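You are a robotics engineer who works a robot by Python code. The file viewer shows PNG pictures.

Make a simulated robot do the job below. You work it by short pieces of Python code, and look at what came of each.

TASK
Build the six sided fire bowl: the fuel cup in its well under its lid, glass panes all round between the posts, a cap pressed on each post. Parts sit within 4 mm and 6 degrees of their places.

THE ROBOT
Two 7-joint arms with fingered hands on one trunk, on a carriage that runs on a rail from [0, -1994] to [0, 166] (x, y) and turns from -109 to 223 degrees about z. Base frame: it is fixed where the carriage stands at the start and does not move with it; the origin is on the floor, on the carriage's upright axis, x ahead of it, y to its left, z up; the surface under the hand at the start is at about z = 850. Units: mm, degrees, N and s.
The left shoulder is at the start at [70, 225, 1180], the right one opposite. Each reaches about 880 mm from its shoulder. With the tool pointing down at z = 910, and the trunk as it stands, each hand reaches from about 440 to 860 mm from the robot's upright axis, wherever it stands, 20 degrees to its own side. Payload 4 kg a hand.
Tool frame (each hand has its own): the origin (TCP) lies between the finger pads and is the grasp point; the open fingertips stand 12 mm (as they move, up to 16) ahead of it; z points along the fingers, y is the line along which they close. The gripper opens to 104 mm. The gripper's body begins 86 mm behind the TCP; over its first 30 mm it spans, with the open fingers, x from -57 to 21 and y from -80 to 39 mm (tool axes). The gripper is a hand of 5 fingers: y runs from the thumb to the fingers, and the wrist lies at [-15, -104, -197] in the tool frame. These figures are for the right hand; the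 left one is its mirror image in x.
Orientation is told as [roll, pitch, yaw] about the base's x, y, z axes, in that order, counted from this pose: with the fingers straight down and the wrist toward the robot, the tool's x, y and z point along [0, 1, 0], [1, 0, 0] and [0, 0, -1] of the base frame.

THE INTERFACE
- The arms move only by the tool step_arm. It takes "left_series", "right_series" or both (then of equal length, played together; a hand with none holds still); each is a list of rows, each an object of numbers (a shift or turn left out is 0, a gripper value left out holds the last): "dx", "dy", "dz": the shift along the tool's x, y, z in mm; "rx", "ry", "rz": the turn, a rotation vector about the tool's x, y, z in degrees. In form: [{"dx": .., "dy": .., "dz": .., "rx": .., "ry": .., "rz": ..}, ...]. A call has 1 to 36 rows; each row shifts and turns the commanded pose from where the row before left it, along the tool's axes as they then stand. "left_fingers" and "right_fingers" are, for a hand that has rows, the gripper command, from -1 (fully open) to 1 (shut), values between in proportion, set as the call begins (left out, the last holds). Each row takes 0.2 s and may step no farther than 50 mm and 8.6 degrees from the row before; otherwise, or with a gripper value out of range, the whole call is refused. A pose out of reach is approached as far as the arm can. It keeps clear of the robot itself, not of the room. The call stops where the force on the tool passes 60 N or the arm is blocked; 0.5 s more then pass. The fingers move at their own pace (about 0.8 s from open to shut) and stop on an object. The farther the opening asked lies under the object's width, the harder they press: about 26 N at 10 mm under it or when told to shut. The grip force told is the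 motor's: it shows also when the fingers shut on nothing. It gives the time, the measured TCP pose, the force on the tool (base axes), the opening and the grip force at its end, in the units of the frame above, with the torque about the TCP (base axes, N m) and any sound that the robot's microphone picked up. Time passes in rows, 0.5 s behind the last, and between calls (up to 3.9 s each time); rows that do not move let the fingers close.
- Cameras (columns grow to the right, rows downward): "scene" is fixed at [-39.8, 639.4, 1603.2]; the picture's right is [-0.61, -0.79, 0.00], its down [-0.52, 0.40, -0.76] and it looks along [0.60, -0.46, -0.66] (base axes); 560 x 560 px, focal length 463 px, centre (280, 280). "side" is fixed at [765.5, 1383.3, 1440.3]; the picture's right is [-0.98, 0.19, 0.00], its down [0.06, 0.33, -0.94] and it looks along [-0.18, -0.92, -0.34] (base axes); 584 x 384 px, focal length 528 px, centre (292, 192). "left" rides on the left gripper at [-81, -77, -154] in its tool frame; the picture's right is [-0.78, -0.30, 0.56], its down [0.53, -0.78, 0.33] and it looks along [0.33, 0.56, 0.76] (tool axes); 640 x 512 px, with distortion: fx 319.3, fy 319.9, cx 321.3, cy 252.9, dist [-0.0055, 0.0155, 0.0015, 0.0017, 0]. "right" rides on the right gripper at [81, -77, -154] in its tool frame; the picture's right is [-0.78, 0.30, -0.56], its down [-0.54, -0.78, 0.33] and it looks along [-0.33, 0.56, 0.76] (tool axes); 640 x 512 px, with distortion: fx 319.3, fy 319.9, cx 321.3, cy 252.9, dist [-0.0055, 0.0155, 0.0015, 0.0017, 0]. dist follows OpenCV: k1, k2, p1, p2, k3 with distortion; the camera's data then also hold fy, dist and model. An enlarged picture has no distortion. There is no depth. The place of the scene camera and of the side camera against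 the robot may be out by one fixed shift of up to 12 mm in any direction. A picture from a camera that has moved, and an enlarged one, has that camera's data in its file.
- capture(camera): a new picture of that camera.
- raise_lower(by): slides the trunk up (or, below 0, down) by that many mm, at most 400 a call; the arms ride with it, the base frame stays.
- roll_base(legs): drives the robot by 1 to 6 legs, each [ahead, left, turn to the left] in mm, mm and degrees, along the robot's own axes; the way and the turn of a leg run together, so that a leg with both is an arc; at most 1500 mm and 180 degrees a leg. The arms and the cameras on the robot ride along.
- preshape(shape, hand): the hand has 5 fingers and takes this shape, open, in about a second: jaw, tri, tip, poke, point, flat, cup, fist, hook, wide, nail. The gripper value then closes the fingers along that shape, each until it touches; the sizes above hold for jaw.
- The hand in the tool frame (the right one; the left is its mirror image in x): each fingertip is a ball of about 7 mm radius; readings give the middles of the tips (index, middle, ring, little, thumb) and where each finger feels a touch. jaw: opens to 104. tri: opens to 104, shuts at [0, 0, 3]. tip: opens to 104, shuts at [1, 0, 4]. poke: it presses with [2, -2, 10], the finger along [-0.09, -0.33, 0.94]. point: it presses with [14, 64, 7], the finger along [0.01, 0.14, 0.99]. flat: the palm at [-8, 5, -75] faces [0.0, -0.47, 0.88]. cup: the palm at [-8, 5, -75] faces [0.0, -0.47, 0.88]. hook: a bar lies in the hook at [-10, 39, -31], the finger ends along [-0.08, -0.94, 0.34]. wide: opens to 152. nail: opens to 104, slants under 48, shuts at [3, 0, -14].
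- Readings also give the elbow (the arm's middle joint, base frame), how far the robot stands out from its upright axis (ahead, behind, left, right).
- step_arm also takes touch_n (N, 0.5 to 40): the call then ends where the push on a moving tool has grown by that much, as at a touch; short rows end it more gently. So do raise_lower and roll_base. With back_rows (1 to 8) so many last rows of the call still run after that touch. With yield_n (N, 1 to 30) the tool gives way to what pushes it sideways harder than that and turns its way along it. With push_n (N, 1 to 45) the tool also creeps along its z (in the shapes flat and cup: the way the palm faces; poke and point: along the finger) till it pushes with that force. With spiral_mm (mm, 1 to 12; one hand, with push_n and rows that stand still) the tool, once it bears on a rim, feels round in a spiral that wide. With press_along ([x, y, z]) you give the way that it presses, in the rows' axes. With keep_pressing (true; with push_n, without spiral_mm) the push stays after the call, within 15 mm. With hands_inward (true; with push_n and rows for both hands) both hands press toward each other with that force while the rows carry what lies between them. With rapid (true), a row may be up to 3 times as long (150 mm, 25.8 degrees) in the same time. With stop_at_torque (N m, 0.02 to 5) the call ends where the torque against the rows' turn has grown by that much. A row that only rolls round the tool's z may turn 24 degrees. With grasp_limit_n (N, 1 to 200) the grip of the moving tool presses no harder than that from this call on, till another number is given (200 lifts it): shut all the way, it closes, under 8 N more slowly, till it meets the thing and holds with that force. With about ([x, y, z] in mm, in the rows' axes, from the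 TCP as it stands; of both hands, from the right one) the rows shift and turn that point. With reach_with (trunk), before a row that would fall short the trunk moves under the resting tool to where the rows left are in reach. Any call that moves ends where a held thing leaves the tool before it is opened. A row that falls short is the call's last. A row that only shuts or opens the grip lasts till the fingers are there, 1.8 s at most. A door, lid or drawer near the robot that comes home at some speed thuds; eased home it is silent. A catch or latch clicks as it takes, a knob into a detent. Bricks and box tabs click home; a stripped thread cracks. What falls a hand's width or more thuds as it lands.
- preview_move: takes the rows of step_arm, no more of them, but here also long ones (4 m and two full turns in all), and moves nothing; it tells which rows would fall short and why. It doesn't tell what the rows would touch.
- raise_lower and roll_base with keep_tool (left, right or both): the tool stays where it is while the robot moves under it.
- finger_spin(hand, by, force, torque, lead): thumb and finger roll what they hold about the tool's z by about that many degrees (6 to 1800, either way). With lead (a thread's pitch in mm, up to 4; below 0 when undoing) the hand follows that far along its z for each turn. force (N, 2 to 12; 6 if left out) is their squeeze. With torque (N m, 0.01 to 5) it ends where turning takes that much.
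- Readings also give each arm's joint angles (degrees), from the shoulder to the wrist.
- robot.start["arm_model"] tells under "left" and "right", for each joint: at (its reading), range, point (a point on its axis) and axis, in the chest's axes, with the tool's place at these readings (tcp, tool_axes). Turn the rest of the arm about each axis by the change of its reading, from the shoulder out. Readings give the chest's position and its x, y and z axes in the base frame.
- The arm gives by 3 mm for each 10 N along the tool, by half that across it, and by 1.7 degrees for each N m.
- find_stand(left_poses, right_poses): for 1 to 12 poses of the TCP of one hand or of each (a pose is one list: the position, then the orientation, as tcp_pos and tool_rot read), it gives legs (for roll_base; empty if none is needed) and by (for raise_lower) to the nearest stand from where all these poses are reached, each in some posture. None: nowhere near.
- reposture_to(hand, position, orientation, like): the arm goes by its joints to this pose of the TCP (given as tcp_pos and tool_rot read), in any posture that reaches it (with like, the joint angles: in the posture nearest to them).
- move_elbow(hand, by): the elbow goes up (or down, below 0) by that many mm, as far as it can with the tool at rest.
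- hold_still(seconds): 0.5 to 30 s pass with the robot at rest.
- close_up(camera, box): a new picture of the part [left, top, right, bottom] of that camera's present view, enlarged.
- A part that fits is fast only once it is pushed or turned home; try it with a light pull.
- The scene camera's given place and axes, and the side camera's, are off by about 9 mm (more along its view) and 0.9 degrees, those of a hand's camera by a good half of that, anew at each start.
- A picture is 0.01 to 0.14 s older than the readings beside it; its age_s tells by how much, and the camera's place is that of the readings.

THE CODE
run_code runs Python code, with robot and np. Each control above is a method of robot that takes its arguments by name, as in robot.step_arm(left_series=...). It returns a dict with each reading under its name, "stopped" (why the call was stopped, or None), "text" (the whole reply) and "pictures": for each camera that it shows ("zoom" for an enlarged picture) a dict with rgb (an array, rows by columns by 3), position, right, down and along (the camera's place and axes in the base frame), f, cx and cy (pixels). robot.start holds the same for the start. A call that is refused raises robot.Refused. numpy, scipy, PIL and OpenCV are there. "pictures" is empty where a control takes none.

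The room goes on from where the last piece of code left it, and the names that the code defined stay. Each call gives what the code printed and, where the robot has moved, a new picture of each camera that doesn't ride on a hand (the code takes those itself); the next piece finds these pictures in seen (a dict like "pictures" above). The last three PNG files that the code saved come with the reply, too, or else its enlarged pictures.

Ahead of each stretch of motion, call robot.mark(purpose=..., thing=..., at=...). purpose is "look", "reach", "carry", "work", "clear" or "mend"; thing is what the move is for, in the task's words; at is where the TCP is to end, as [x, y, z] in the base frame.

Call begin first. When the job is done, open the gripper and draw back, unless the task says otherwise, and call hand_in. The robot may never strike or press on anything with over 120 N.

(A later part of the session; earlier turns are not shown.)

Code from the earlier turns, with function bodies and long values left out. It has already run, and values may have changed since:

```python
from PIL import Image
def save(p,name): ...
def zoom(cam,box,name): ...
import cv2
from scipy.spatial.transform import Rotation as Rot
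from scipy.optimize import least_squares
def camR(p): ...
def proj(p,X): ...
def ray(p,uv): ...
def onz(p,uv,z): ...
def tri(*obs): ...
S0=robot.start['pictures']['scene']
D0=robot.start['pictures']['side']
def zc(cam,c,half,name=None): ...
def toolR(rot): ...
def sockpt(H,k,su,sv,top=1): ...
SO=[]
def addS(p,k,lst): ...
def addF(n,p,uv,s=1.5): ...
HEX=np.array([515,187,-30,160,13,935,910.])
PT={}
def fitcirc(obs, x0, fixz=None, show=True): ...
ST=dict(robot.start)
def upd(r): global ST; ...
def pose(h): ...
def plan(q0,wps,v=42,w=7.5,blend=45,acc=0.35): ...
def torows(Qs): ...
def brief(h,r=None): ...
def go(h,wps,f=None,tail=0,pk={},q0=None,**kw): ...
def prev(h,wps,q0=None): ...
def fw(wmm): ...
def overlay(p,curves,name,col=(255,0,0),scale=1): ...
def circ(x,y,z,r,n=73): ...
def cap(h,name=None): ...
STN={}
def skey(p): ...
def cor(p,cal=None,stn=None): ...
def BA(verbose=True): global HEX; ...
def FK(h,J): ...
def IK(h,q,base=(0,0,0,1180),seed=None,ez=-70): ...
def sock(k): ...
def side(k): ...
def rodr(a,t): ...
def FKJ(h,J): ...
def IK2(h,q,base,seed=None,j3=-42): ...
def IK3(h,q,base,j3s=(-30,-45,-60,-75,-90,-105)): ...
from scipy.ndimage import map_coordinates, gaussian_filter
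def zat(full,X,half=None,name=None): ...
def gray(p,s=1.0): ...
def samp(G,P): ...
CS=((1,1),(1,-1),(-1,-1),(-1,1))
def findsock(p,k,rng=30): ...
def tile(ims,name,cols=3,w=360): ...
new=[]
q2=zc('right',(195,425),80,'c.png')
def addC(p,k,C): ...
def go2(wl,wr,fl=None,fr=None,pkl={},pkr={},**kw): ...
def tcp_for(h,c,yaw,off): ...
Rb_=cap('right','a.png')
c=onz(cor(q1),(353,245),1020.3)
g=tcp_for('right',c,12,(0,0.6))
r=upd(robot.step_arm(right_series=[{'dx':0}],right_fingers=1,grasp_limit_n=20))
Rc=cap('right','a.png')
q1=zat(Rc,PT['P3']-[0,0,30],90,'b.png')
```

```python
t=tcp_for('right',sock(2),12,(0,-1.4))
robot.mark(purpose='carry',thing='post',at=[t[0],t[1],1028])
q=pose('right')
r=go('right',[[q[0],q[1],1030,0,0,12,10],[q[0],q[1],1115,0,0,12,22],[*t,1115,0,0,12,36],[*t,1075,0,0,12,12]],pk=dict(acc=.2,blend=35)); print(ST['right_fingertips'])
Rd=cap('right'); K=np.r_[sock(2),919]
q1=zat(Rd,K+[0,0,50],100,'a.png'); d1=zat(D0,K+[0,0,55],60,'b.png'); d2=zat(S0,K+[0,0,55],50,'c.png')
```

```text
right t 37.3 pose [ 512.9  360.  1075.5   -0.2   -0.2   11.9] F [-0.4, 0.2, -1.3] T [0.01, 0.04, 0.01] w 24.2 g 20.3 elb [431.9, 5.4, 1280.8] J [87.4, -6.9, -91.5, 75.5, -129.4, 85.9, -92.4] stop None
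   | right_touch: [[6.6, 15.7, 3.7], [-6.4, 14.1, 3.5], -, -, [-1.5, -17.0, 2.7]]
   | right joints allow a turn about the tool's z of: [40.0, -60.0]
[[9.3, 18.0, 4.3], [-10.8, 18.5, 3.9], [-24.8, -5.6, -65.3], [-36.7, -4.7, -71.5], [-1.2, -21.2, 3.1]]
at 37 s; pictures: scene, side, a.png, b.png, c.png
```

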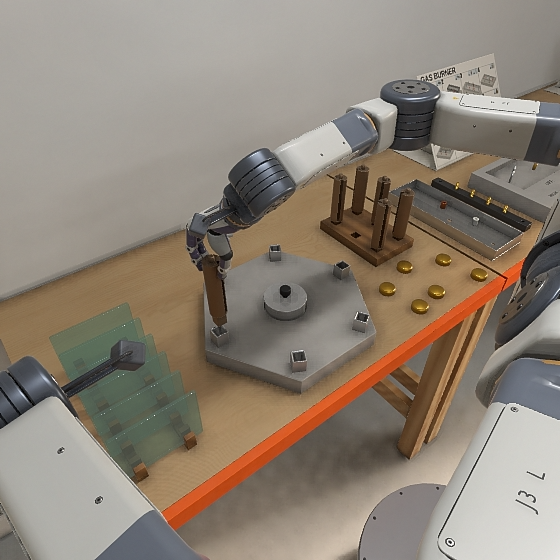

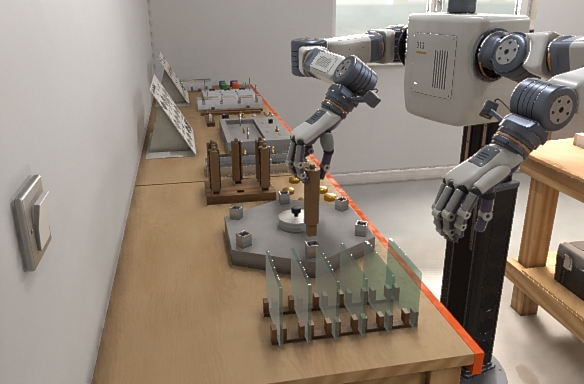

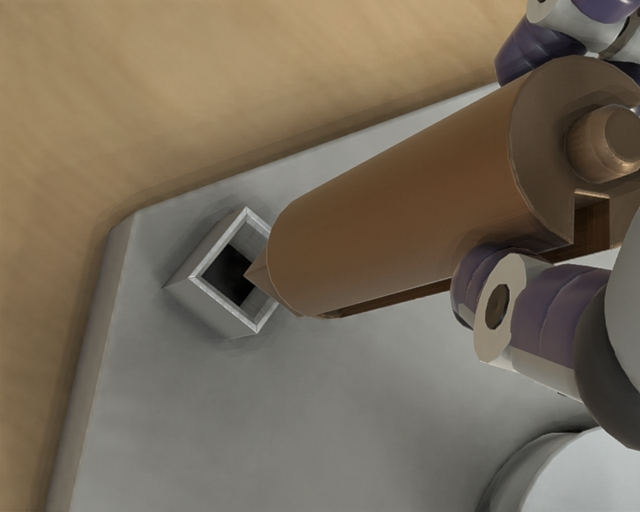

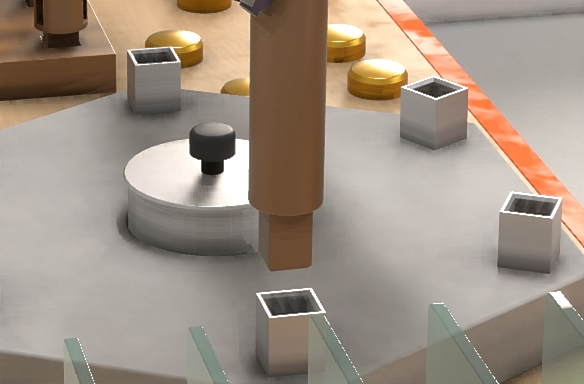

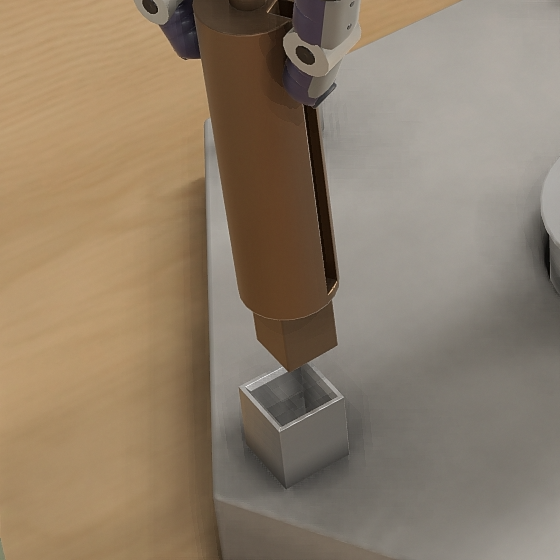

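```python
def PR(x): return Rot.from_euler('xy',x[3:5],degrees=True).as_matrix()@rodr([0,0,1],np.radians(x[5]))
def fitpost_manual(pts,sil,x0,dims0=(10.3,26,17,135)):
    cp={id(p):cor(p) for p in [a[0] for a in pts]+[a[0] for a in sil]}
    def res(v):
        x=v[:6]; a,Lt,r,Ls=v[6:]; R=PR(x); o=[]
        for p,uv,loc in pts:
            l=np.array([loc[0]*a,loc[1]*a,-Lt]) if loc!='stud' else np.array([0,0,Ls]); o+=list(proj(cp[id(p)],x[:3]+R@l)[0]-uv)
        for p,uv in sil:
            c,d=ray(cp[id(p)],uv); n=np.cross(d,R[:,2]); n/=np.linalg.norm(n); o.append((abs((c-x[:3])@n)-r)*p['f']/np.linalg.norm(c-x[:3]))
        o+=[(Ls-135.3)*3,(Lt-26)*0.02]; return np.array(o)
    r=least_squares(res,np.r_[x0,dims0]); print(r.x,r.fun.round(1)); return r.x
v=fitpost_manual([(d1,(270,270),(-1,1)),(d1,(311,266),(-1,-1)),(d1,(259,247),(1,1)),(d2,(290,372),(-1,-1)),(d2,(256,338),(-1,1)),(d2,(337,343),(1,-1)),(q1,(243,275),(-1,-1)),(q1,(632,137),'stud')],
 [(d1,(249,100)),(d1,(249,190)),(d1,(327,20)),(d1,(324,190)),(d2,(203,80)),(d2,(238,290)),(d2,(338,270)),(q1,(320,185)),(q1,(480,97))],[510,361,966,0,0,-90])
print('tenon tip',v[:3]+PR(v)@[0,0,-v[7]],'socket',sock(2))
def sockcurves(k): 
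    T=[sockpt(HEX,k,a,b,1) for a,b in CS]; return [np.array(T+T[:1])]
def postcurves(x,a=10.3,Lt=26,r=17):
    R=PR(x); T=np.array([[s*a,t*a,-Lt] for s,t in CS+CS[:1]]); return [x[:3]+c@R.T for c in (T,circ(0,0,0,r),circ(0,0,125.2,r),circ(0,0,135.3,4))]
for p,n in((q1,'a.png'),(d1,'b.png'),(d2,'c.png')): overlay(p,sockcurves(2)+postcurves(v,*v[6:9]),n)
```

```text
[511.33 357.57 967.82  -1.87   0.43 -91.12  10.16  27.24  17.22 135.31] [-1.5 -1.3  1.6 -1.2  0.1  1.8 -4.5  0.5 -1.3 -0.4 -0.5  2.2  3.1  4.5 -0.1 -0.1 -0.5 -1.  -0.9 -0.9 -4.8 -3.2  1.2  4.8  3.   0.   0. ]
tenon tip [511.12 356.68 940.59] socket [509.64 360.71]
at 37 s; pictures: a.png, b.png, c.png
```

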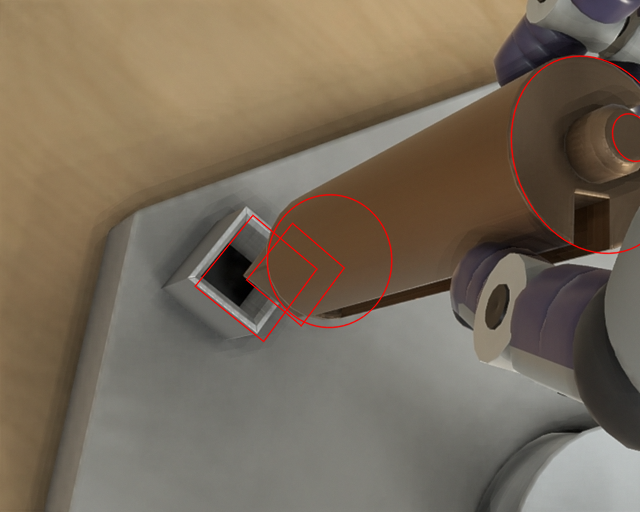

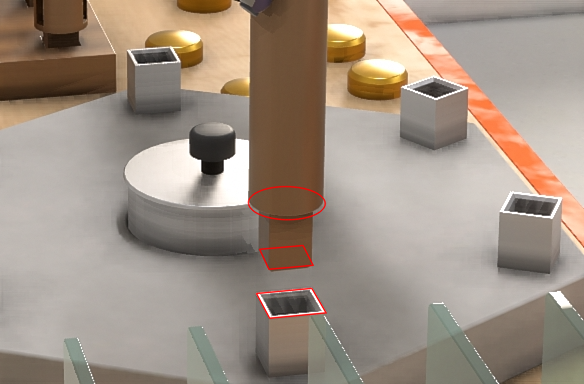

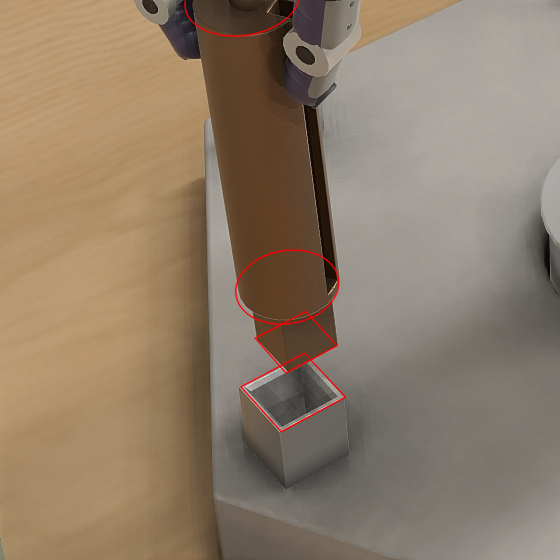

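```python
ims=[]
for k in (1,3,4,5,0):
    p=zat(S0,[*sock(k),915]); C,C0=findsock(p,k,8); addC(p,k,C); print(k,(C-C0).round(1).tolist())
    im=np.ascontiguousarray(p['rgb']).copy()
    for c in C: cv2.circle(im,tuple(int(round(v)) for v in c),2,(255,0,0),-1)
    ims.append(im[180:380,180:380].copy())
tile(ims,'a.png',cols=5,w=200)
q2=zat(Rd,K,54,'b.png'); d3=zat(S0,K+[0,0,15],47,'c.png')
print(proj(cor(q2),[sockpt(HEX,2,a,b,1) for a,b in CS]).round().tolist(),proj(cor(d3),[sockpt(HEX,2,a,b,1) for a,b in CS]).round().tolist())
print([ (k,proj(cor(Rd),[*sock(k),919])[0].round().tolist()) for k in range(6)])
```

```text
1 [[-2.2, -8.9], [-5.8, -5.8], [-7.3, -8.3], [-7.7, -3.7]]
3 [[-0.8, 1.0], [-1.6, 1.1], [-1.1, 1.5], [-0.3, 1.4]]
4 [[0.4, 1.2], [0.4, 1.1], [2.6, 1.7], [2.7, 1.4]]
5 [[4.9, -0.7], [-0.2, 0.6], [0.3, 0.3], [1.4, 1.1]]
0 [[-0.3, 0.0], [0.3, -0.0], [0.3, 0.2], [-1.0, 0.3]]
[[204.0, 273.0], [311.0, 141.0], [429.0, 240.0], [331.0, 375.0]] [[271.0, 353.0], [228.0, 305.0], [295.0, 270.0], [339.0, 316.0]]
[(0, [422.0, 371.0]), (1, [342.0, 293.0]), (2, [224.0, 344.0]), (3, [184.0, 578.0]), (4, [338.0, 678.0]), (5, [436.0, 521.0])]
at 37 s; pictures: a.png, b.png, c.png
```

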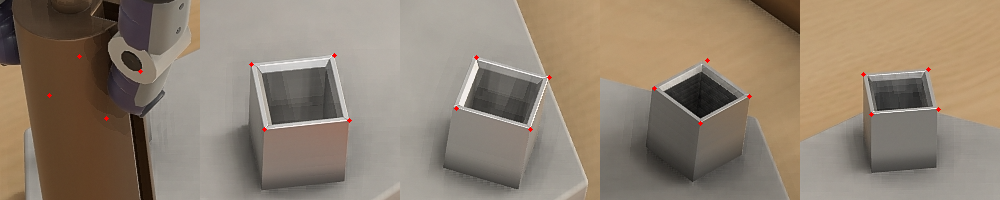

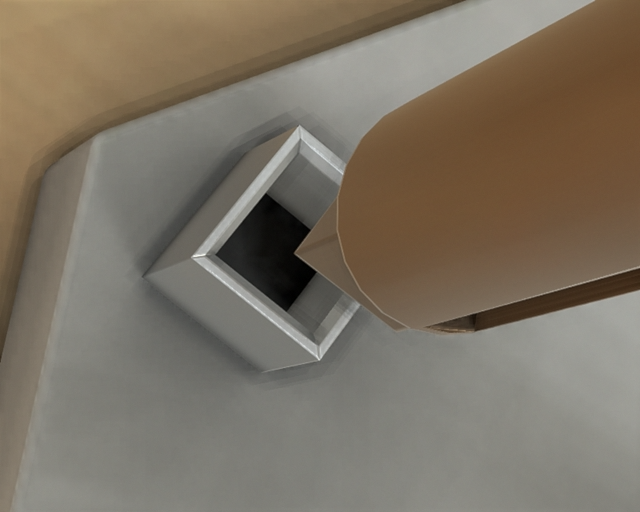

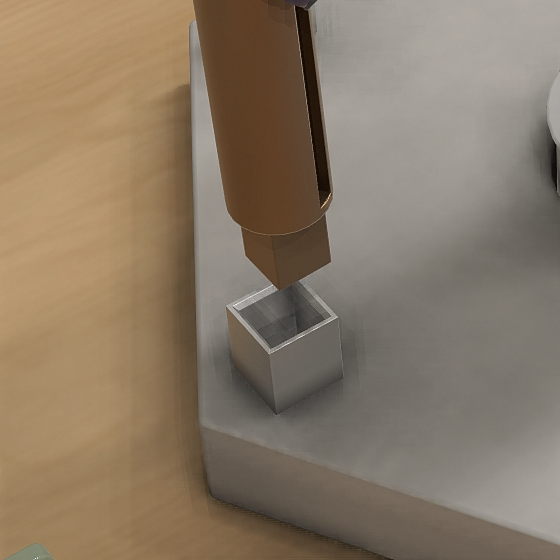

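```python
n0=len(SO); tail=SO[-20:]; del SO[-20:]
for j,e in enumerate(tail):
    if e[1]==1 or (e[1]==5 and e[2:4]==(1,1)): continue
    SO.append(e)
addS(q2,2,[((191,257),1,1,1),((299,125),1,-1,1),((319,360),-1,1,1),((144,275),1,1,0),((262,371),-1,1,0)])
addS(d3,2,[((271,353),1,1,1),((226,306),1,-1,1),((339,317),-1,1,1),((276,413),1,1,0),((232,360),1,-1,0),((343,378),-1,1,0)])
BA(); print([v.round(2).tolist() for v in STN.values()])
v=fitpost_manual([(d1,(270,270),(-1,1)),(d1,(311,266),(-1,-1)),(d1,(259,247),(1,1)),(d3,(280,290),(-1,-1)),(d3,(245,256),(-1,1)),(d3,(331,261),(1,-1)),(q2,(294,254),(-1,-1)),(q1,(632,137),'stud')],
 [(d1,(249,100)),(d1,(249,190)),(d1,(327,20)),(d1,(324,190)),(d2,(203,80)),(d3,(226,205)),(d3,(333,185)),(q2,(385,116)),(q2,(592,0))],[510,361,966,0,0,-90])
print('tenon tip',v[:3]+PR(v)@[0,0,-v[7]],'socket',sock(2))
for p,n in((q2,'a.png'),(d3,'c.png')): overlay(p,sockcurves(2)+postcurves(v,*v[6:9]),n)
```

```text
scene [-8.75 16.35  4.06 -0.29  0.56 -0.37] +- [1.46 1.09 1.39 0.06 0.08 0.06]
side [-0.62 10.37 -3.29 -0.62  0.68  0.41] +- [1.76 1.25 1.82 0.05 0.07 0.05]
left [-0.28  0.71  8.23 -0.49 -0.23 -0.35] +- [1.   0.83 0.67 0.11 0.12 0.11]
right [ 5.78 -0.1  -1.74 -0.46  0.24 -0.51] +- [1.25 1.08 1.1  0.15 0.21 0.14]
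HEX [509.74 195.93 -30.02 165.31  13.13 918.85 889.61] +- [0.56 0.77 0.07 0.2  0.03 0.62 0.65]
P1 [ 689.85 -123.92 1019.86]; P2 [ 689.53 -203.76 1020.15]; P3 [ 614.63 -123.77 1020.6 ]; P4 [ 615.02 -203.78 1020.29]; P5 [ 540.2  -124.56 1019.86]; P6 [ 540.36 -204.12 1020.1 ]; knob [797.86  61.55 878.67]; 
rms [0.75, 0.44, 0.58, 0.8]
[[0.24, -0.16, 0.0, 0.01, -0.06, 0.16], [0.01, -0.77, -0.29, -0.11, 0.1, -0.11], [-0.07, -0.34, -0.23, -0.11, 0.05, -0.0], [-0.31, 1.38, 0.24, 0.12, -0.02, 0.02], [0.12, 0.59, 0.38, 0.19, -0.02, 0.0], [-0.13, -0.46, -0.0, -0.09, 0.04, 0.0], [0.02, 0.19, -0.06, 0.01, 0.0, 0.0]]
[511.28 356.84 969.27  -1.65   0.08 -89.14   9.91  29.89  17.07 135.3 ] [-0.7 -1.1  0.7 -1.3 -0.3  2.9 -0.3  0.3  0.9 -1.1  0.3  0.  -0.1  0.2 -0.4 -1.1  0.3 -0.7 -1.  -0.1  0.2 -0.5 -0.  -1.2  1.9  0.   0.1]
tenon tip [511.24 355.97 939.39] socket [509.81 361.24]
at 37 s; pictures: a.png, c.png
```

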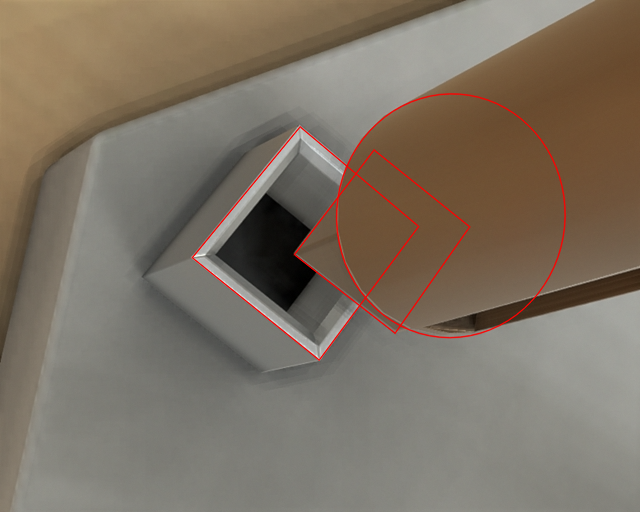

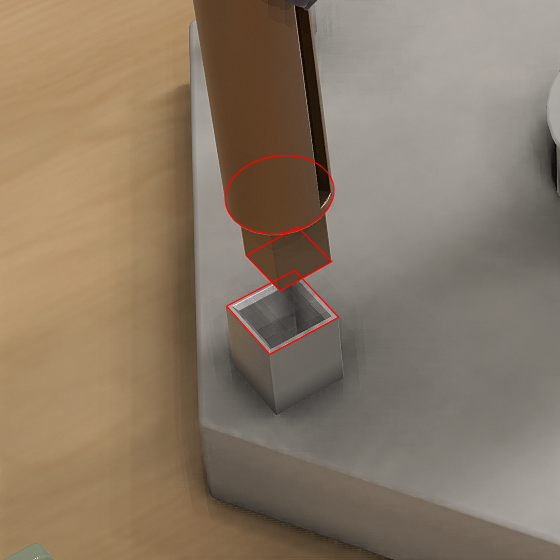

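```python
B0=toolR([0,0,0])
def rot_of(R): return Rot.from_matrix(R@B0.T).as_euler('xyz',degrees=True)
def retarget(h,Pc,Rc,Pd,Rd_):
    q=pose(h); D=Rd_@Rc.T; return np.r_[Pd+D@(q[:3]-Pc),rot_of(D@toolR(q[3:]))]
def insert_post(v,k,extra=3,touch=7):
    R=PR(v); tip=v[:3]+R@[0,0,-30.]; Rd_=rodr([0,0,1],np.radians(HEX[2]+60*k+180)); s=sock(k)
    zt=tip[2]; z1=max(min(zt-6,927),923)
    a=retarget('right',tip,R,np.r_[s,z1],Rd_); b=retarget('right',tip,R,np.r_[s,889.6-extra],Rd_); print('to',a,b)
    robot.mark(purpose='carry',thing='post',at=[float(b[0]),float(b[1]),float(b[2]+extra)])
    rows=torows(plan(pose('right'),[[*a,4.5],[*b,4.5]],blend=4,acc=.2))
    r=upd(robot.step_arm(right_series=rows,touch_n=touch)); brief('right',r); print('expected z',b[2]+extra)
insert_post(v,2)
d1=zat(D0,K+[0,0,55],75,'b.png'); d2=zat(S0,K+[0,0,55],50,'c.png')
```

```text
to [ 511.28  361.32 1063.28    1.4    -0.62   11.01] [ 511.28  361.32 1022.88    1.4    -0.62   11.01]
right t 40.2 pose [ 510.2  360.7 1027.6    1.7   -0.6   11.2] F [-0.3, 0.3, 5.5] T [0.01, 0.04, -0.02] w 24.9 g 20.2 elb [431.5, 0.1, 1256.3] J [83.1, -6.7, -95.1, 75.2, -133.3, 81.7, -88.4] stop None
   | right_touch: [[6.9, 15.6, 4.6], [-6.9, 13.7, 2.6], -, -, [0.9, -17.8, 3.2]]
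   | right joints allow a turn about the tool's z of: [40.0, -60.0]
expected z 1025.8817567029453
at 40 s; pictures: scene, side, b.png, c.png
```

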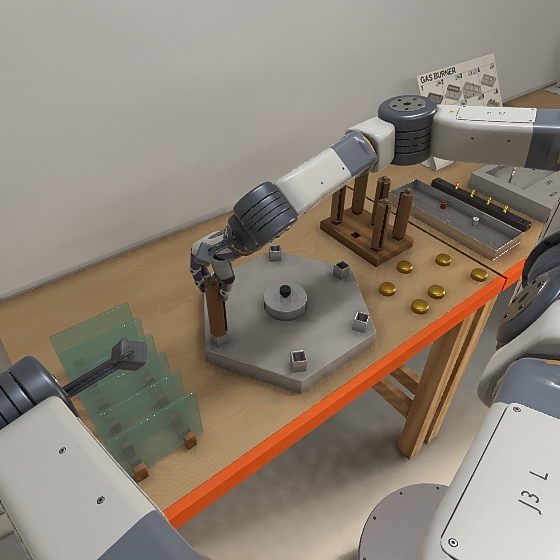

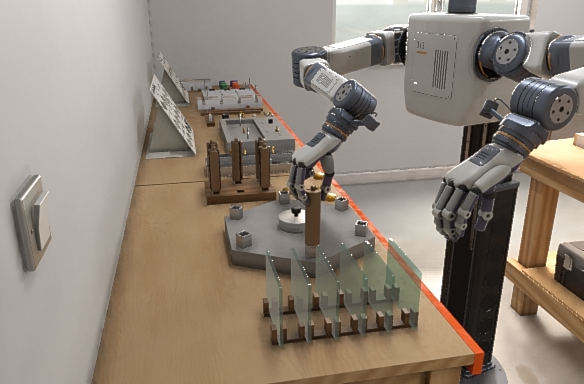

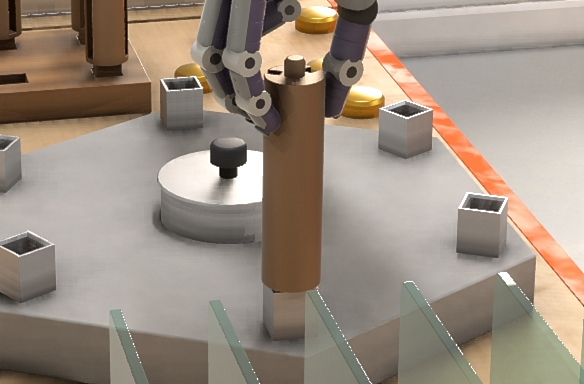

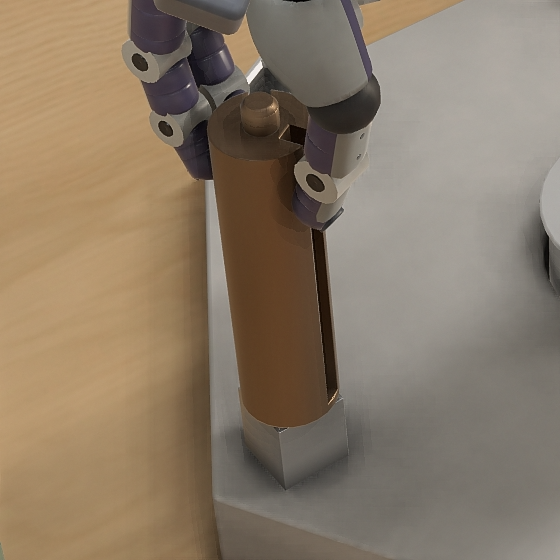

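```python
print(tri((cor(d1),(294,59)),(cor(d2),(261,100))))
x=np.r_[sock(2),919.2,0,0,-90]
e1=zat(D0,K+[0,0,10],49); e2=zat(S0,K+[0,0,10],47)
save(e1,'a.png'); overlay(d1,postcurves(x,9.9,30,17)[1:],'b.png',scale=1.5); overlay(d2,postcurves(x,9.9,30,17)[1:],'c.png')
```

```text
(array([ 509.39,  360.49, 1053.28]), [0.2, 0.2])
at 40 s; pictures: a.png, b.png, c.png
```

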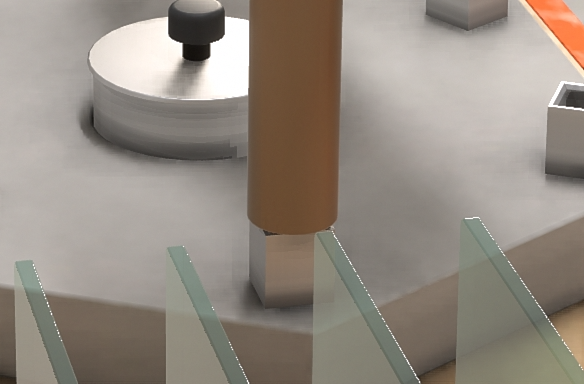

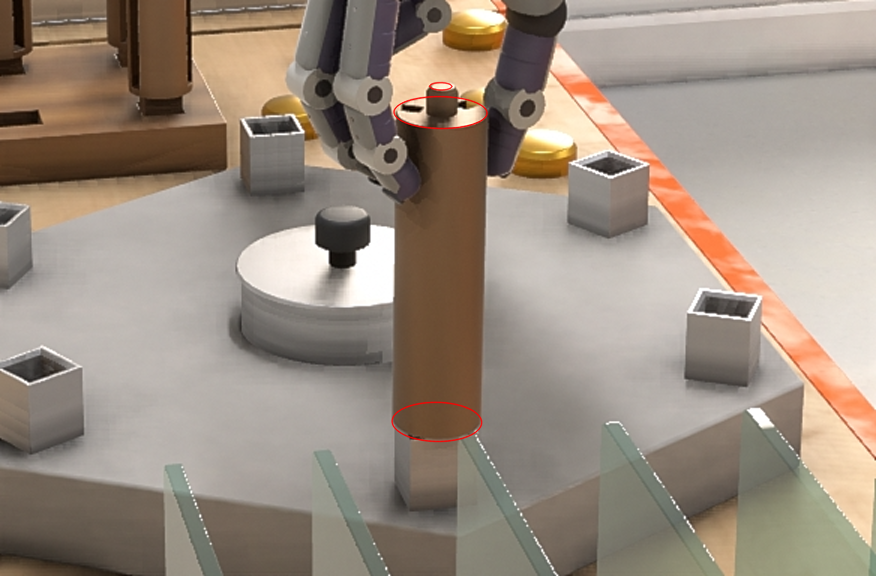

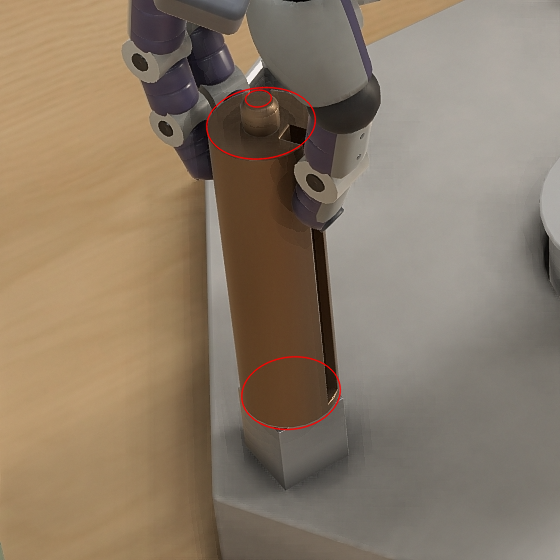

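```python
def release_and_go(h,wps,f,wait=3,pk=dict(acc=.25,blend=30),**kw):
    rows=[{'dx':0}]*wait+torows(plan(pose(h),wps,**pk)); assert len(rows)<=36,len(rows)
    r=upd(robot.step_arm(**{h+'_series':rows,h+'_fingers':f},**kw)); brief(h,r); return r
def close_tri(lim=20):
    r=upd(robot.step_arm(right_series=[{'dx':0}],right_fingers=1,grasp_limit_n=lim)); brief('right',r)
def next_post(n,yaw):
    q=pose('right'); g=tcp_for('right',PT[n],yaw,(0,-1.2))
    robot.mark(purpose='reach',thing='post',at=[float(g[0]),float(g[1]),993])
    release_and_go('right',[[q[0],q[1],1110,0,0,q[5],25],[*g,1100,0,0,yaw,42],[*g,993,0,0,yaw,17]],fw(62))
    R_=cap('right'); z=zat(R_,PT[n]-[0,0,25],90,'b.png'); print('target',g,'stud predicted',proj(cor(z),PT[n])); return z
q1=next_post('P4',3)
```

```text
right t 48.4 pose [ 615.  -203.2  989.8   -0.2    0.3    3.1] F [0.6, 0.6, 0.2] T [-0.04, -0.01, -0.03] w 62.7 g 0.1 elb [291.4, -442.4, 1275.0] J [75.2, 78.9, -93.3, 110.3, -131.7, 51.3, -119.7] stop None
   | right joints allow a turn about the tool's z of: [320.0, -30.0]
target [ 616.22 -203.72] stud predicted [[415.06 224.6 ]]
at 48 s; pictures: scene, side, b.png
```

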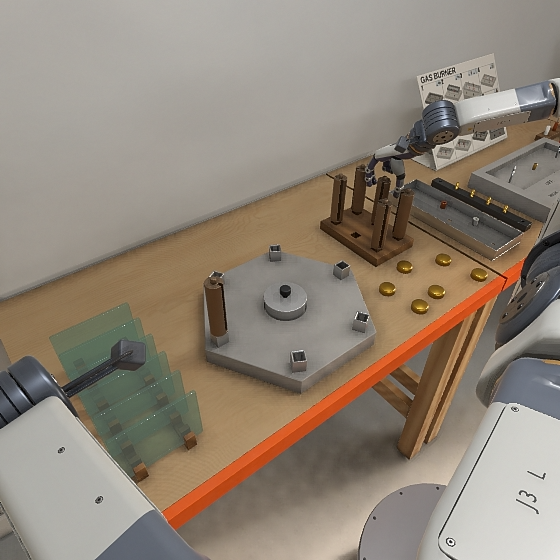

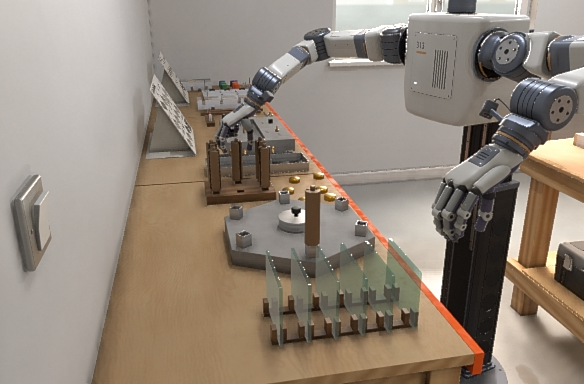

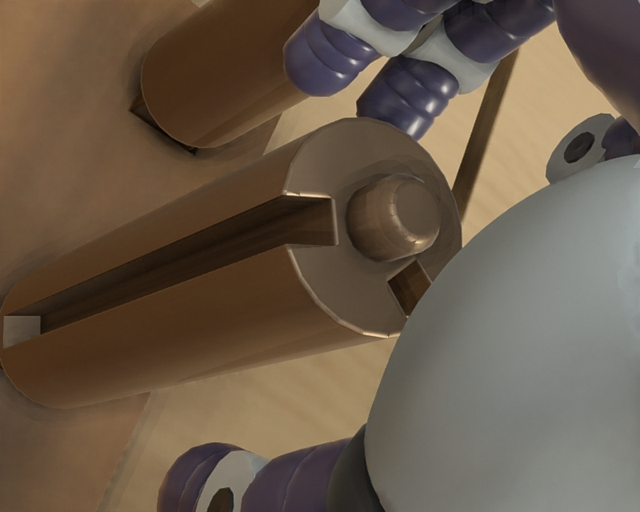

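```python
def grip_post(z,uv,n,yaw):
    c=onz(cor(z),uv,1020.2); g=tcp_for('right',c,yaw,(0,-1.2)); print('stud',c,'->',g,'now',pose('right'))
    robot.mark(purpose='reach',thing='post',at=[float(g[0]),float(g[1]),992])
    rows=torows(np.array([pose('right'),[*g,992,0,0,yaw]]))+[{'dx':0}]*4
    r=upd(robot.step_arm(right_series=rows,right_fingers=1,grasp_limit_n=20)); brief('right',r)
grip_post(q1,(415,206),'P4',3)
R_=cap('right'); z=zat(R_,PT['P4']-[0,0,25],90,'b.png'); print(proj(cor(z),PT['P4']))
t=sock(1); prev('right',[[615,-203,1115,0,0,3],[*t,1115,0,0,33],[*t,1025,0,0,33]])
```

```text
stud [ 617.65 -202.75 1020.2 ] -> [ 618.85 -202.69] now [ 615.  -203.2  989.8   -0.2    0.3    3.1]
right t 49.9 pose [ 619.  -203.2  991.1    0.4    0.     3.1] F [-0.6, 0.1, 0.4] T [-0.02, 0.03, 0.03] w 26.8 g 3.2 elb [290.7, -438.1, 1273.9] J [75.3, 78.7, -93.0, 109.8, -131.3, 51.0, -120.0] stop None
   | left_mean force: [-0.19, -0.02, 0.02]
   | right_mean force: [-0.32, -0.27, 0.09]
   | right_touch: [[6.4, 13.6, 3.8], [-7.1, 13.9, 4.3], -, -, [1.6, -19.3, 3.9]]
   | right joints allow a turn about the tool's z of: [320.0, -30.0]
[[413.3  225.88]]
every row is in reach
right fingertips at the last pose, as now bent (base frame): [[666.0, 297.0, 1019.0], [676.0, 282.0, 1019.0], [663.0, 254.0, 1079.0], [668.0, 245.0, 1085.0], [634.0, 266.0, 1020.0]]
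at 50 s; pictures: scene, side, b.png
```

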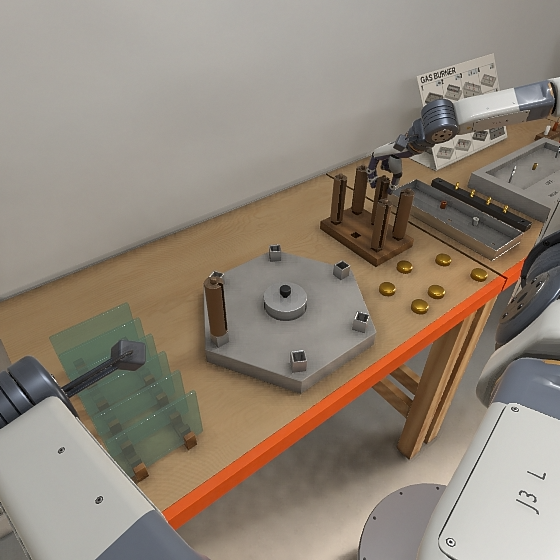

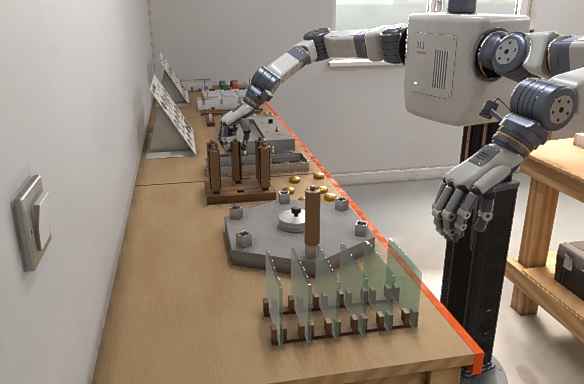

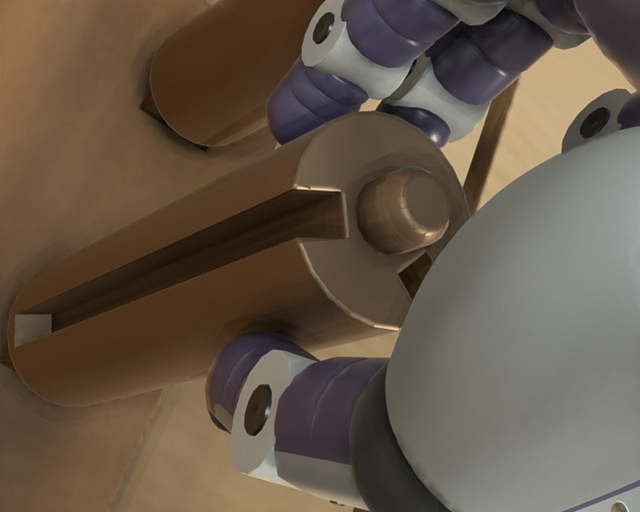

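```python
def carry_post(k,yaw,via=[],zh=1070,zc_=1115):
    q=pose('right'); t=tcp_for('right',sock(k),yaw,(0,-1.4))
    robot.mark(purpose='carry',thing='post',at=[float(t[0]),float(t[1]),1027])
    rows=[{'dx':0}]*4+torows(plan(q,[[q[0],q[1],1028,0,0,q[5],11],[q[0],q[1],zc_,0,0,q[5],24]]+via+[[*t,zc_,0,0,yaw,38],[*t,zh,0,0,yaw,12]],acc=.2,blend=35))
    assert len(rows)<=36,len(rows)
    r=upd(robot.step_arm(right_series=rows)); brief('right',r)
def fitpost(pics,x0,iters=(16,10,6,4,3),verbose=True):
    x=np.array(x0,float); a=9.9;Lt=30.;r=17.05; H=125.
    C=[cor(p) for p in pics]; IM=[gaussian_filter(np.asarray(p['rgb'],float),(0.9,0.9,0)) for p in pics]
    def col(im,P): return np.stack([samp(im[...,c],P) for c in range(3)],-1)
    def brown(c):
        s=c.sum(-1)+1e-6; return np.clip(((c[...,0]-c[...,2])/s-0.10)/0.06,0,1)*np.clip((178-c[...,0])/20,0,1)
    def model(x,c):
        R=PR(x); e=R.T@(c['position']-x[:3]); out=[]   # (point, tangent, outward) in local axes
        ph=np.arctan2(e[1],e[0]); al=np.arccos(r/np.hypot(e[0],e[1]))
        for s in(1,-1):
            n=np.array([np.cos(ph+s*al),np.sin(ph+s*al),0])
            for z in np.linspace(4,88,22): out.append((n*r+[0,0,z],np.array([0,0,1.]),n))
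        def vis(P):
            d=e-P; t=(0-P[2])/d[2]; Q=P+t*d; return np.hypot(Q[0],Q[1])>r+1
        ns=[np.array(v,float) for v in((1,0,0),(0,1,0),(-1,0,0),(0,-1,0))]; fv=[(e-n*a)@n>0 for n in ns]
        for i,n in enumerate(ns):
            t=ns[(i+1)%4]
            if fv[i]:
                for s in np.linspace(-.85,.85,12):
                    P=n*a+t*a*s+[0,0,-Lt]
                    if vis(P): out.append((P,t,np.array([0,0,-1.])))
            if fv[i]!=fv[(i+1)%4]:
                for z in np.linspace(-Lt+1.5,-3,10):
                    P=(n+t)*a+[0,0,z]
                    if vis(P): out.append((P,np.array([0,0,1.]),n+t))
        return [np.array(v) for v in zip(*out)]
    for rng in iters:
        obs=[]
        for p,c,im in zip(pics,C,IM):
            P,T,O=model(x,c); R=PR(x); W=x[:3]+P@R.T; u=proj(c,W); t=proj(c,W+T@R.T)-u; o=proj(c,W+O@R.T)-u
            n=np.stack([-t[:,1],t[:,0]],1); n/=np.linalg.norm(n,axis=1)[:,None]; n*=np.sign((n*o).sum(1))[:,None]
            sc=c['f']/np.linalg.norm(x[:3]-c['position'])/2.7; ts=np.arange(-rng*sc,rng*sc+.01,.33); Q=u[:,None]+ts[None,:,None]*n[:,None]
            ci=col(im,Q-n[:,None]*1.5); co=col(im,Q+n[:,None]*1.5); g=np.linalg.norm(ci-co,axis=-1)*(0.15+brown(col(im,Q-n[:,None]*3)))*(1.05-0.7*brown(col(im,Q+n[:,None]*3)))
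            i=g.argmax(1); j=np.arange(len(u)); E=Q[j,i]; h,w=im.shape[:2]; ok=(g[j,i]>10)&(u[:,0]>3)&(u[:,0]<w-3)&(u[:,1]>3)&(u[:,1]<h-3)
            obs.append((c,P[ok],n[ok],E[ok],sc*(1.5 if p['cam'] in('left','right') else 1)))
        def res(x):
            R=PR(x); return np.concatenate([((proj(c,x[:3]+P@R.T)-E)*n).sum(1)/sc for c,P,n,E,sc in obs]+[(x-x0)/np.array([8,8,3,4,4,4])])
        s=least_squares(res,x,loss='cauchy',f_scale=max(0.8,rng/5)); x=s.x
    if verbose: print('post',x,'tip',x[:3]+PR(x)@[0,0,-30.],'inliers',[(len(o[1])) for o in obs],np.mean(np.abs(s.fun)<1.2).round(2))
    return x
def ovl(p,curves,col=(255,0,0)):
    im=np.ascontiguousarray(p['rgb']).astype(np.uint8).copy(); c=cor(p)
    for P in curves: cv2.polylines(im,[(proj(c,P)*16).round().astype(np.int32)],False,col,1,cv2.LINE_AA,4)
    return im
def look_post(k,zoff=-106.5):
    K=np.r_[sock(k),919]; R_=cap('right'); q=pose('right')
    x0=np.r_[sock(k),q[2]+zoff,0,0,HEX[2]+60*k+180]
    pics=[zat(D0,K+[0,0,55],52),zat(S0,K+[0,0,55],47),zat(R_,K+[0,0,45],85)]
    x=fitpost(pics,x0); print('socket',sock(k),HEX[2]+60*k+180)
    for p,n in zip(pics,'abc'): Image.fromarray(ovl(p,sockcurves(k)+postcurves(x,9.9,30,17.05)[:3])).save(n+'.png')
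    return x,pics
carry_post(1,33)
x,pics=look_post(1,-105)
```

```text
right t 55.8 pose [ 655.4  281.7 1070.4   -0.2    0.    32.6] F [-0.1, -0.9, -1.6] T [0.01, -0.03, 0.0] w 22.9 g 20.0 elb [461.0, -89.5, 1278.4] J [86.4, 9.0, -90.1, 66.8, -119.4, 61.0, -132.5] stop None
   | right_touch: [[7.9, 15.3, 4.1], [-6.8, 14.2, 3.7], -, -, [0.6, -17.8, 3.5]]
   | right joints allow a turn about the tool's z of: [70.0, -20.0]
post [653.42 281.68 965.86   0.06   1.01 204.39] tip [652.89 281.71 935.86] inliers [84, 81, 38] 0.74
socket [652.93 278.52] 209.9758987218218
at 56 s; pictures: scene, side, a.png, b.png, c.png
```

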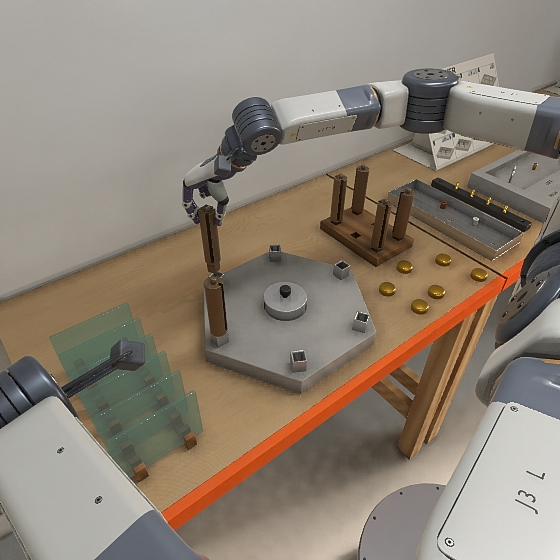

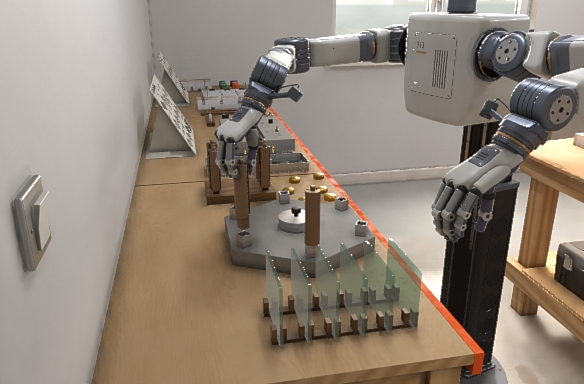

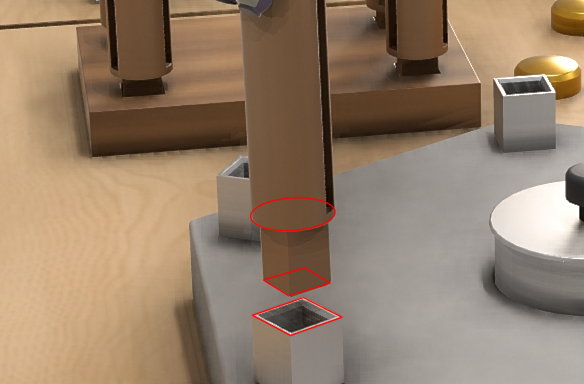

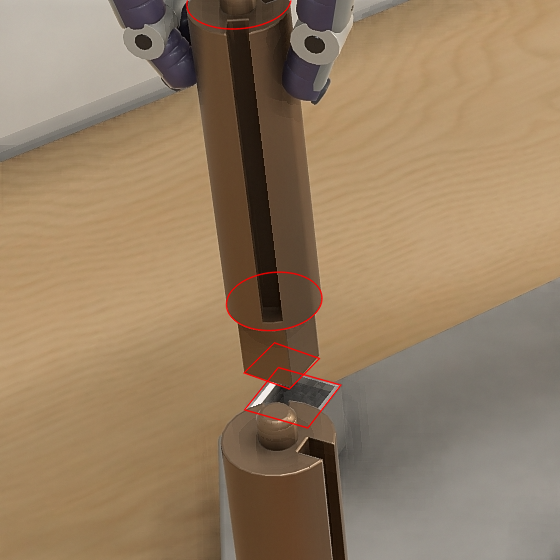

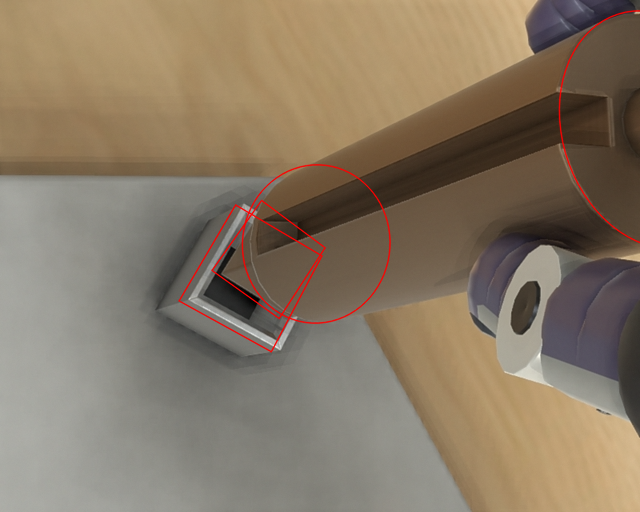

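```python
def slotcurves(x):
    R=PR(x); out=[]
    for s in(60,-60):
        for e in(13.6,-13.6):
            t=np.radians(s+e); out.append(x[:3]+np.array([[17*np.cos(t),17*np.sin(t),z] for z in(60,125)])@R.T)
    return out
def fitpost(pics,x0,iters=(16,10,6,4,3),verbose=True,zmax=88):
    x=np.array(x0,float); a=9.9;Lt=30.;r=17.05
    C=[cor(p) for p in pics]; IM=[gaussian_filter(np.asarray(p['rgb'],float),(0.9,0.9,0)) for p in pics]
    def col(im,P): return np.stack([samp(im[...,c],P) for c in range(3)],-1)
    def brown(c):
        s=c.sum(-1)+1e-6; return np.clip(((c[...,0]-c[...,2])/s-0.10)/0.06,0,1)*np.clip((178-c[...,0])/20,0,1)
    Z=np.array([0,0,1.])
    def model(x,c):
        R=PR(x); e=R.T@(c['position']-x[:3]); out=[]
        ph=np.arctan2(e[1],e[0]); al=np.arccos(r/np.hypot(e[0],e[1]))
        for s in(1,-1):
            an=ph+s*al; n=np.array([np.cos(an),np.sin(an),0])
            if min(abs((np.degrees(an)-t+180)%360-180) for t in(60,-60))<12: continue
            for z in np.linspace(4,zmax,22): out.append((n*r+[0,0,z],Z,n,0))
        for s in(60,-60):
            if np.cos(np.radians(s)-ph)>0.55:
                for sg in(1,-1):
                    t=np.radians(s+sg*13.6); n=np.array([np.cos(t),np.sin(t),0])
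                    for z in np.linspace(10,zmax,14): out.append((n*r+[0,0,z],Z,-sg*np.cross(Z,n),1))
        def vis(P):
            d=e-P; t=(0-P[2])/d[2]; Q=P+t*d; return np.hypot(Q[0],Q[1])>r+1
        ns=[np.array(v,float) for v in((1,0,0),(0,1,0),(-1,0,0),(0,-1,0))]; fv=[(e-n*a)@n>0 for n in ns]
        for i,n in enumerate(ns):
            t=ns[(i+1)%4]
            if fv[i]:
                for s in np.linspace(-.85,.85,12):
                    P=n*a+t*a*s+[0,0,-Lt]
                    if vis(P): out.append((P,t,-Z,0))
            if fv[i]!=fv[(i+1)%4]:
                for z in np.linspace(-Lt+1.5,-3,10):
                    P=(n+t)*a+[0,0,z]
                    if vis(P): out.append((P,Z,n+t,0))
        return [np.array(v) for v in zip(*out)]
    for rng in iters:
        obs=[]
        for p,c,im in zip(pics,C,IM):
            P,T,O,S=model(x,c); R=PR(x); W=x[:3]+P@R.T; u=proj(c,W); t=proj(c,W+T@R.T)-u; o=proj(c,W+O@R.T)-u
            n=np.stack([-t[:,1],t[:,0]],1); n/=np.linalg.norm(n,axis=1)[:,None]; n*=np.sign((n*o).sum(1))[:,None]
            sc=c['f']/np.linalg.norm(x[:3]-c['position'])/2.7; ts=np.arange(-rng*sc,rng*sc+.01,.33); Q=u[:,None]+ts[None,:,None]*n[:,None]
            ci=col(im,Q-n[:,None]*1.5); co=col(im,Q+n[:,None]*1.5); g=np.linalg.norm(ci-co,axis=-1)*(0.15+brown(col(im,Q-n[:,None]*3)))*(1.05-0.7*brown(col(im,Q+n[:,None]*3)))
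            g2=(ci.sum(-1)-co.sum(-1))/(co.sum(-1)+30)*60*brown(col(im,Q-n[:,None]*3)); g=np.where(S[:,None]==1,g2,g)
            i=g.argmax(1); j=np.arange(len(u)); E=Q[j,i]; h,w=im.shape[:2]; ok=(g[j,i]>10)&(u[:,0]>3)&(u[:,0]<w-3)&(u[:,1]>3)&(u[:,1]<h-3)
            obs.append((c,P[ok],n[ok],E[ok],sc))
        def res(x):
            R=PR(x); return np.concatenate([((proj(c,x[:3]+P@R.T)-E)*n).sum(1)/sc for c,P,n,E,sc in obs]+[(x-x0)/np.array([8,8,3,4,4,4])])
        s=least_squares(res,x,loss='cauchy',f_scale=max(0.8,rng/5)); x=s.x
    if verbose: print('post',x,'tip',x[:3]+PR(x)@[0,0,-30.],'n',[(len(o[1])) for o in obs],'inl',np.mean(np.abs(s.fun)<1.2).round(2))
    return x
x=fitpost(pics[:2],x)
def show_post(pics,x,k):
    for p,n in zip(pics,'abc'): Image.fromarray(ovl(p,sockcurves(k)+postcurves(x,9.9,30,17.05)[:3]+slotcurves(x))).save(n+'.png')
def look_post(k,zoff=-105):
    K=np.r_[sock(k),919]; R_=cap('right'); q=pose('right')
    x0=np.r_[sock(k),q[2]+zoff,0,0,HEX[2]+60*k+180]
    pics=[zat(D0,K+[0,0,55],52),zat(S0,K+[0,0,55],47),zat(R_,K+[0,0,45],85)]
    x=fitpost(pics[:2],x0); print('socket',sock(k),HEX[2]+60*k+180); show_post(pics,x,k)
    return x,pics
show_post(pics,x,1)
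a,b=onz(cor(pics[2]),(560,92),x[2]+125),onz(cor(pics[2]),(563,146),x[2]+125); c,d=onz(cor(pics[2]),(607,98),x[2]+125),onz(cor(pics[2]),(610,146),x[2]+125)
for u in (a-c,b-d): print(np.degrees(np.arctan2(u[1],u[0])))
u=a-b; print(np.degrees(np.arctan2(u[1],u[0]))+90)
```

```text
post [653.42 281.72 965.96  -0.02   1.01 206.3 ] tip [652.89 281.71 935.97] n [84, 110] inl 0.76
146.48291290276137
151.3381280404188
149.02925565028755
at 56 s; pictures: a.png, b.png, c.png
```

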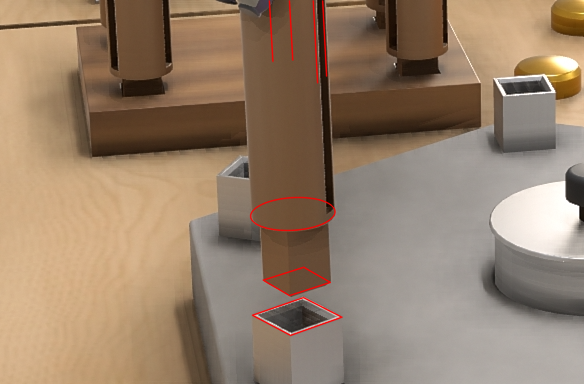

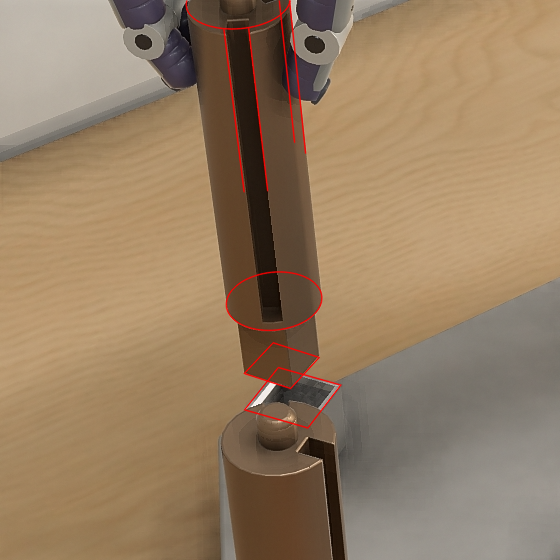

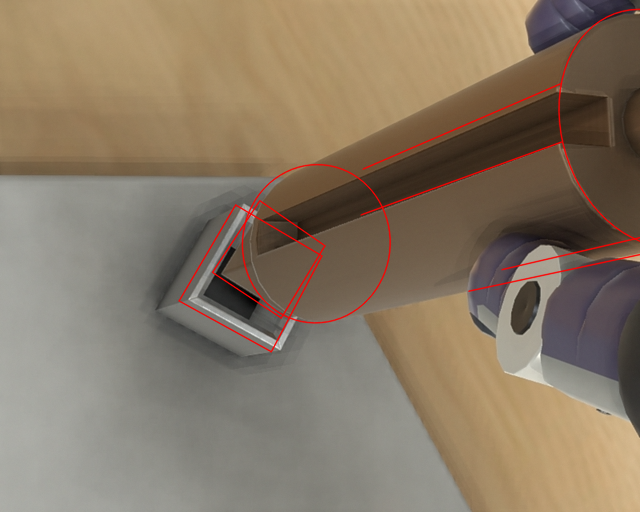

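```python
x[5]=208
insert_post(x,1,extra=2)
def check_post(k):
    K=np.r_[sock(k),919]; ps=[zat(D0,K+[0,0,65],70),zat(S0,K+[0,0,65],50)]; x=np.r_[sock(k),918.8,0,0,HEX[2]+60*k+180]
    tile([ovl(p,postcurves(x,9.9,30,17.05)[1:]) for p in ps],'a.png',cols=2,w=560)
check_post(1)
```

```text
to [ 653.07  278.47 1061.45   -0.73   -0.86   34.58] [ 653.07  278.47 1022.05   -0.73   -0.86   34.58]
right t 57.6 pose [ 654.2  275.9 1055.5   -0.6   -0.8   34.7] F [-0.3, 0.9, 1.1] T [-0.01, 0.0, -0.03] w 22.7 g 19.5 elb [463.4, -99.0, 1271.5] J [85.2, 10.6, -91.0, 68.9, -121.0, 58.8, -133.0] stop stopped in row 6 (right hand): the force on the tool changed by as much as was asked; the commanded pose now lies on the row's line, as far along as the tool got
   | right_touch: [[8.5, 14.0, 4.1], [-5.7, 14.5, 3.7], -, -, [-0.3, -18.2, 3.3]]
   | right joints allow a turn about the tool's z of: [80.0, -20.0]
   | stopped in row 6 (right hand): the force on the tool changed by as much as was asked; the commanded pose now lies on the row's line, as far along as the tool got
expected z 1024.0539724045293
at 58 s; pictures: scene, side, a.png
```

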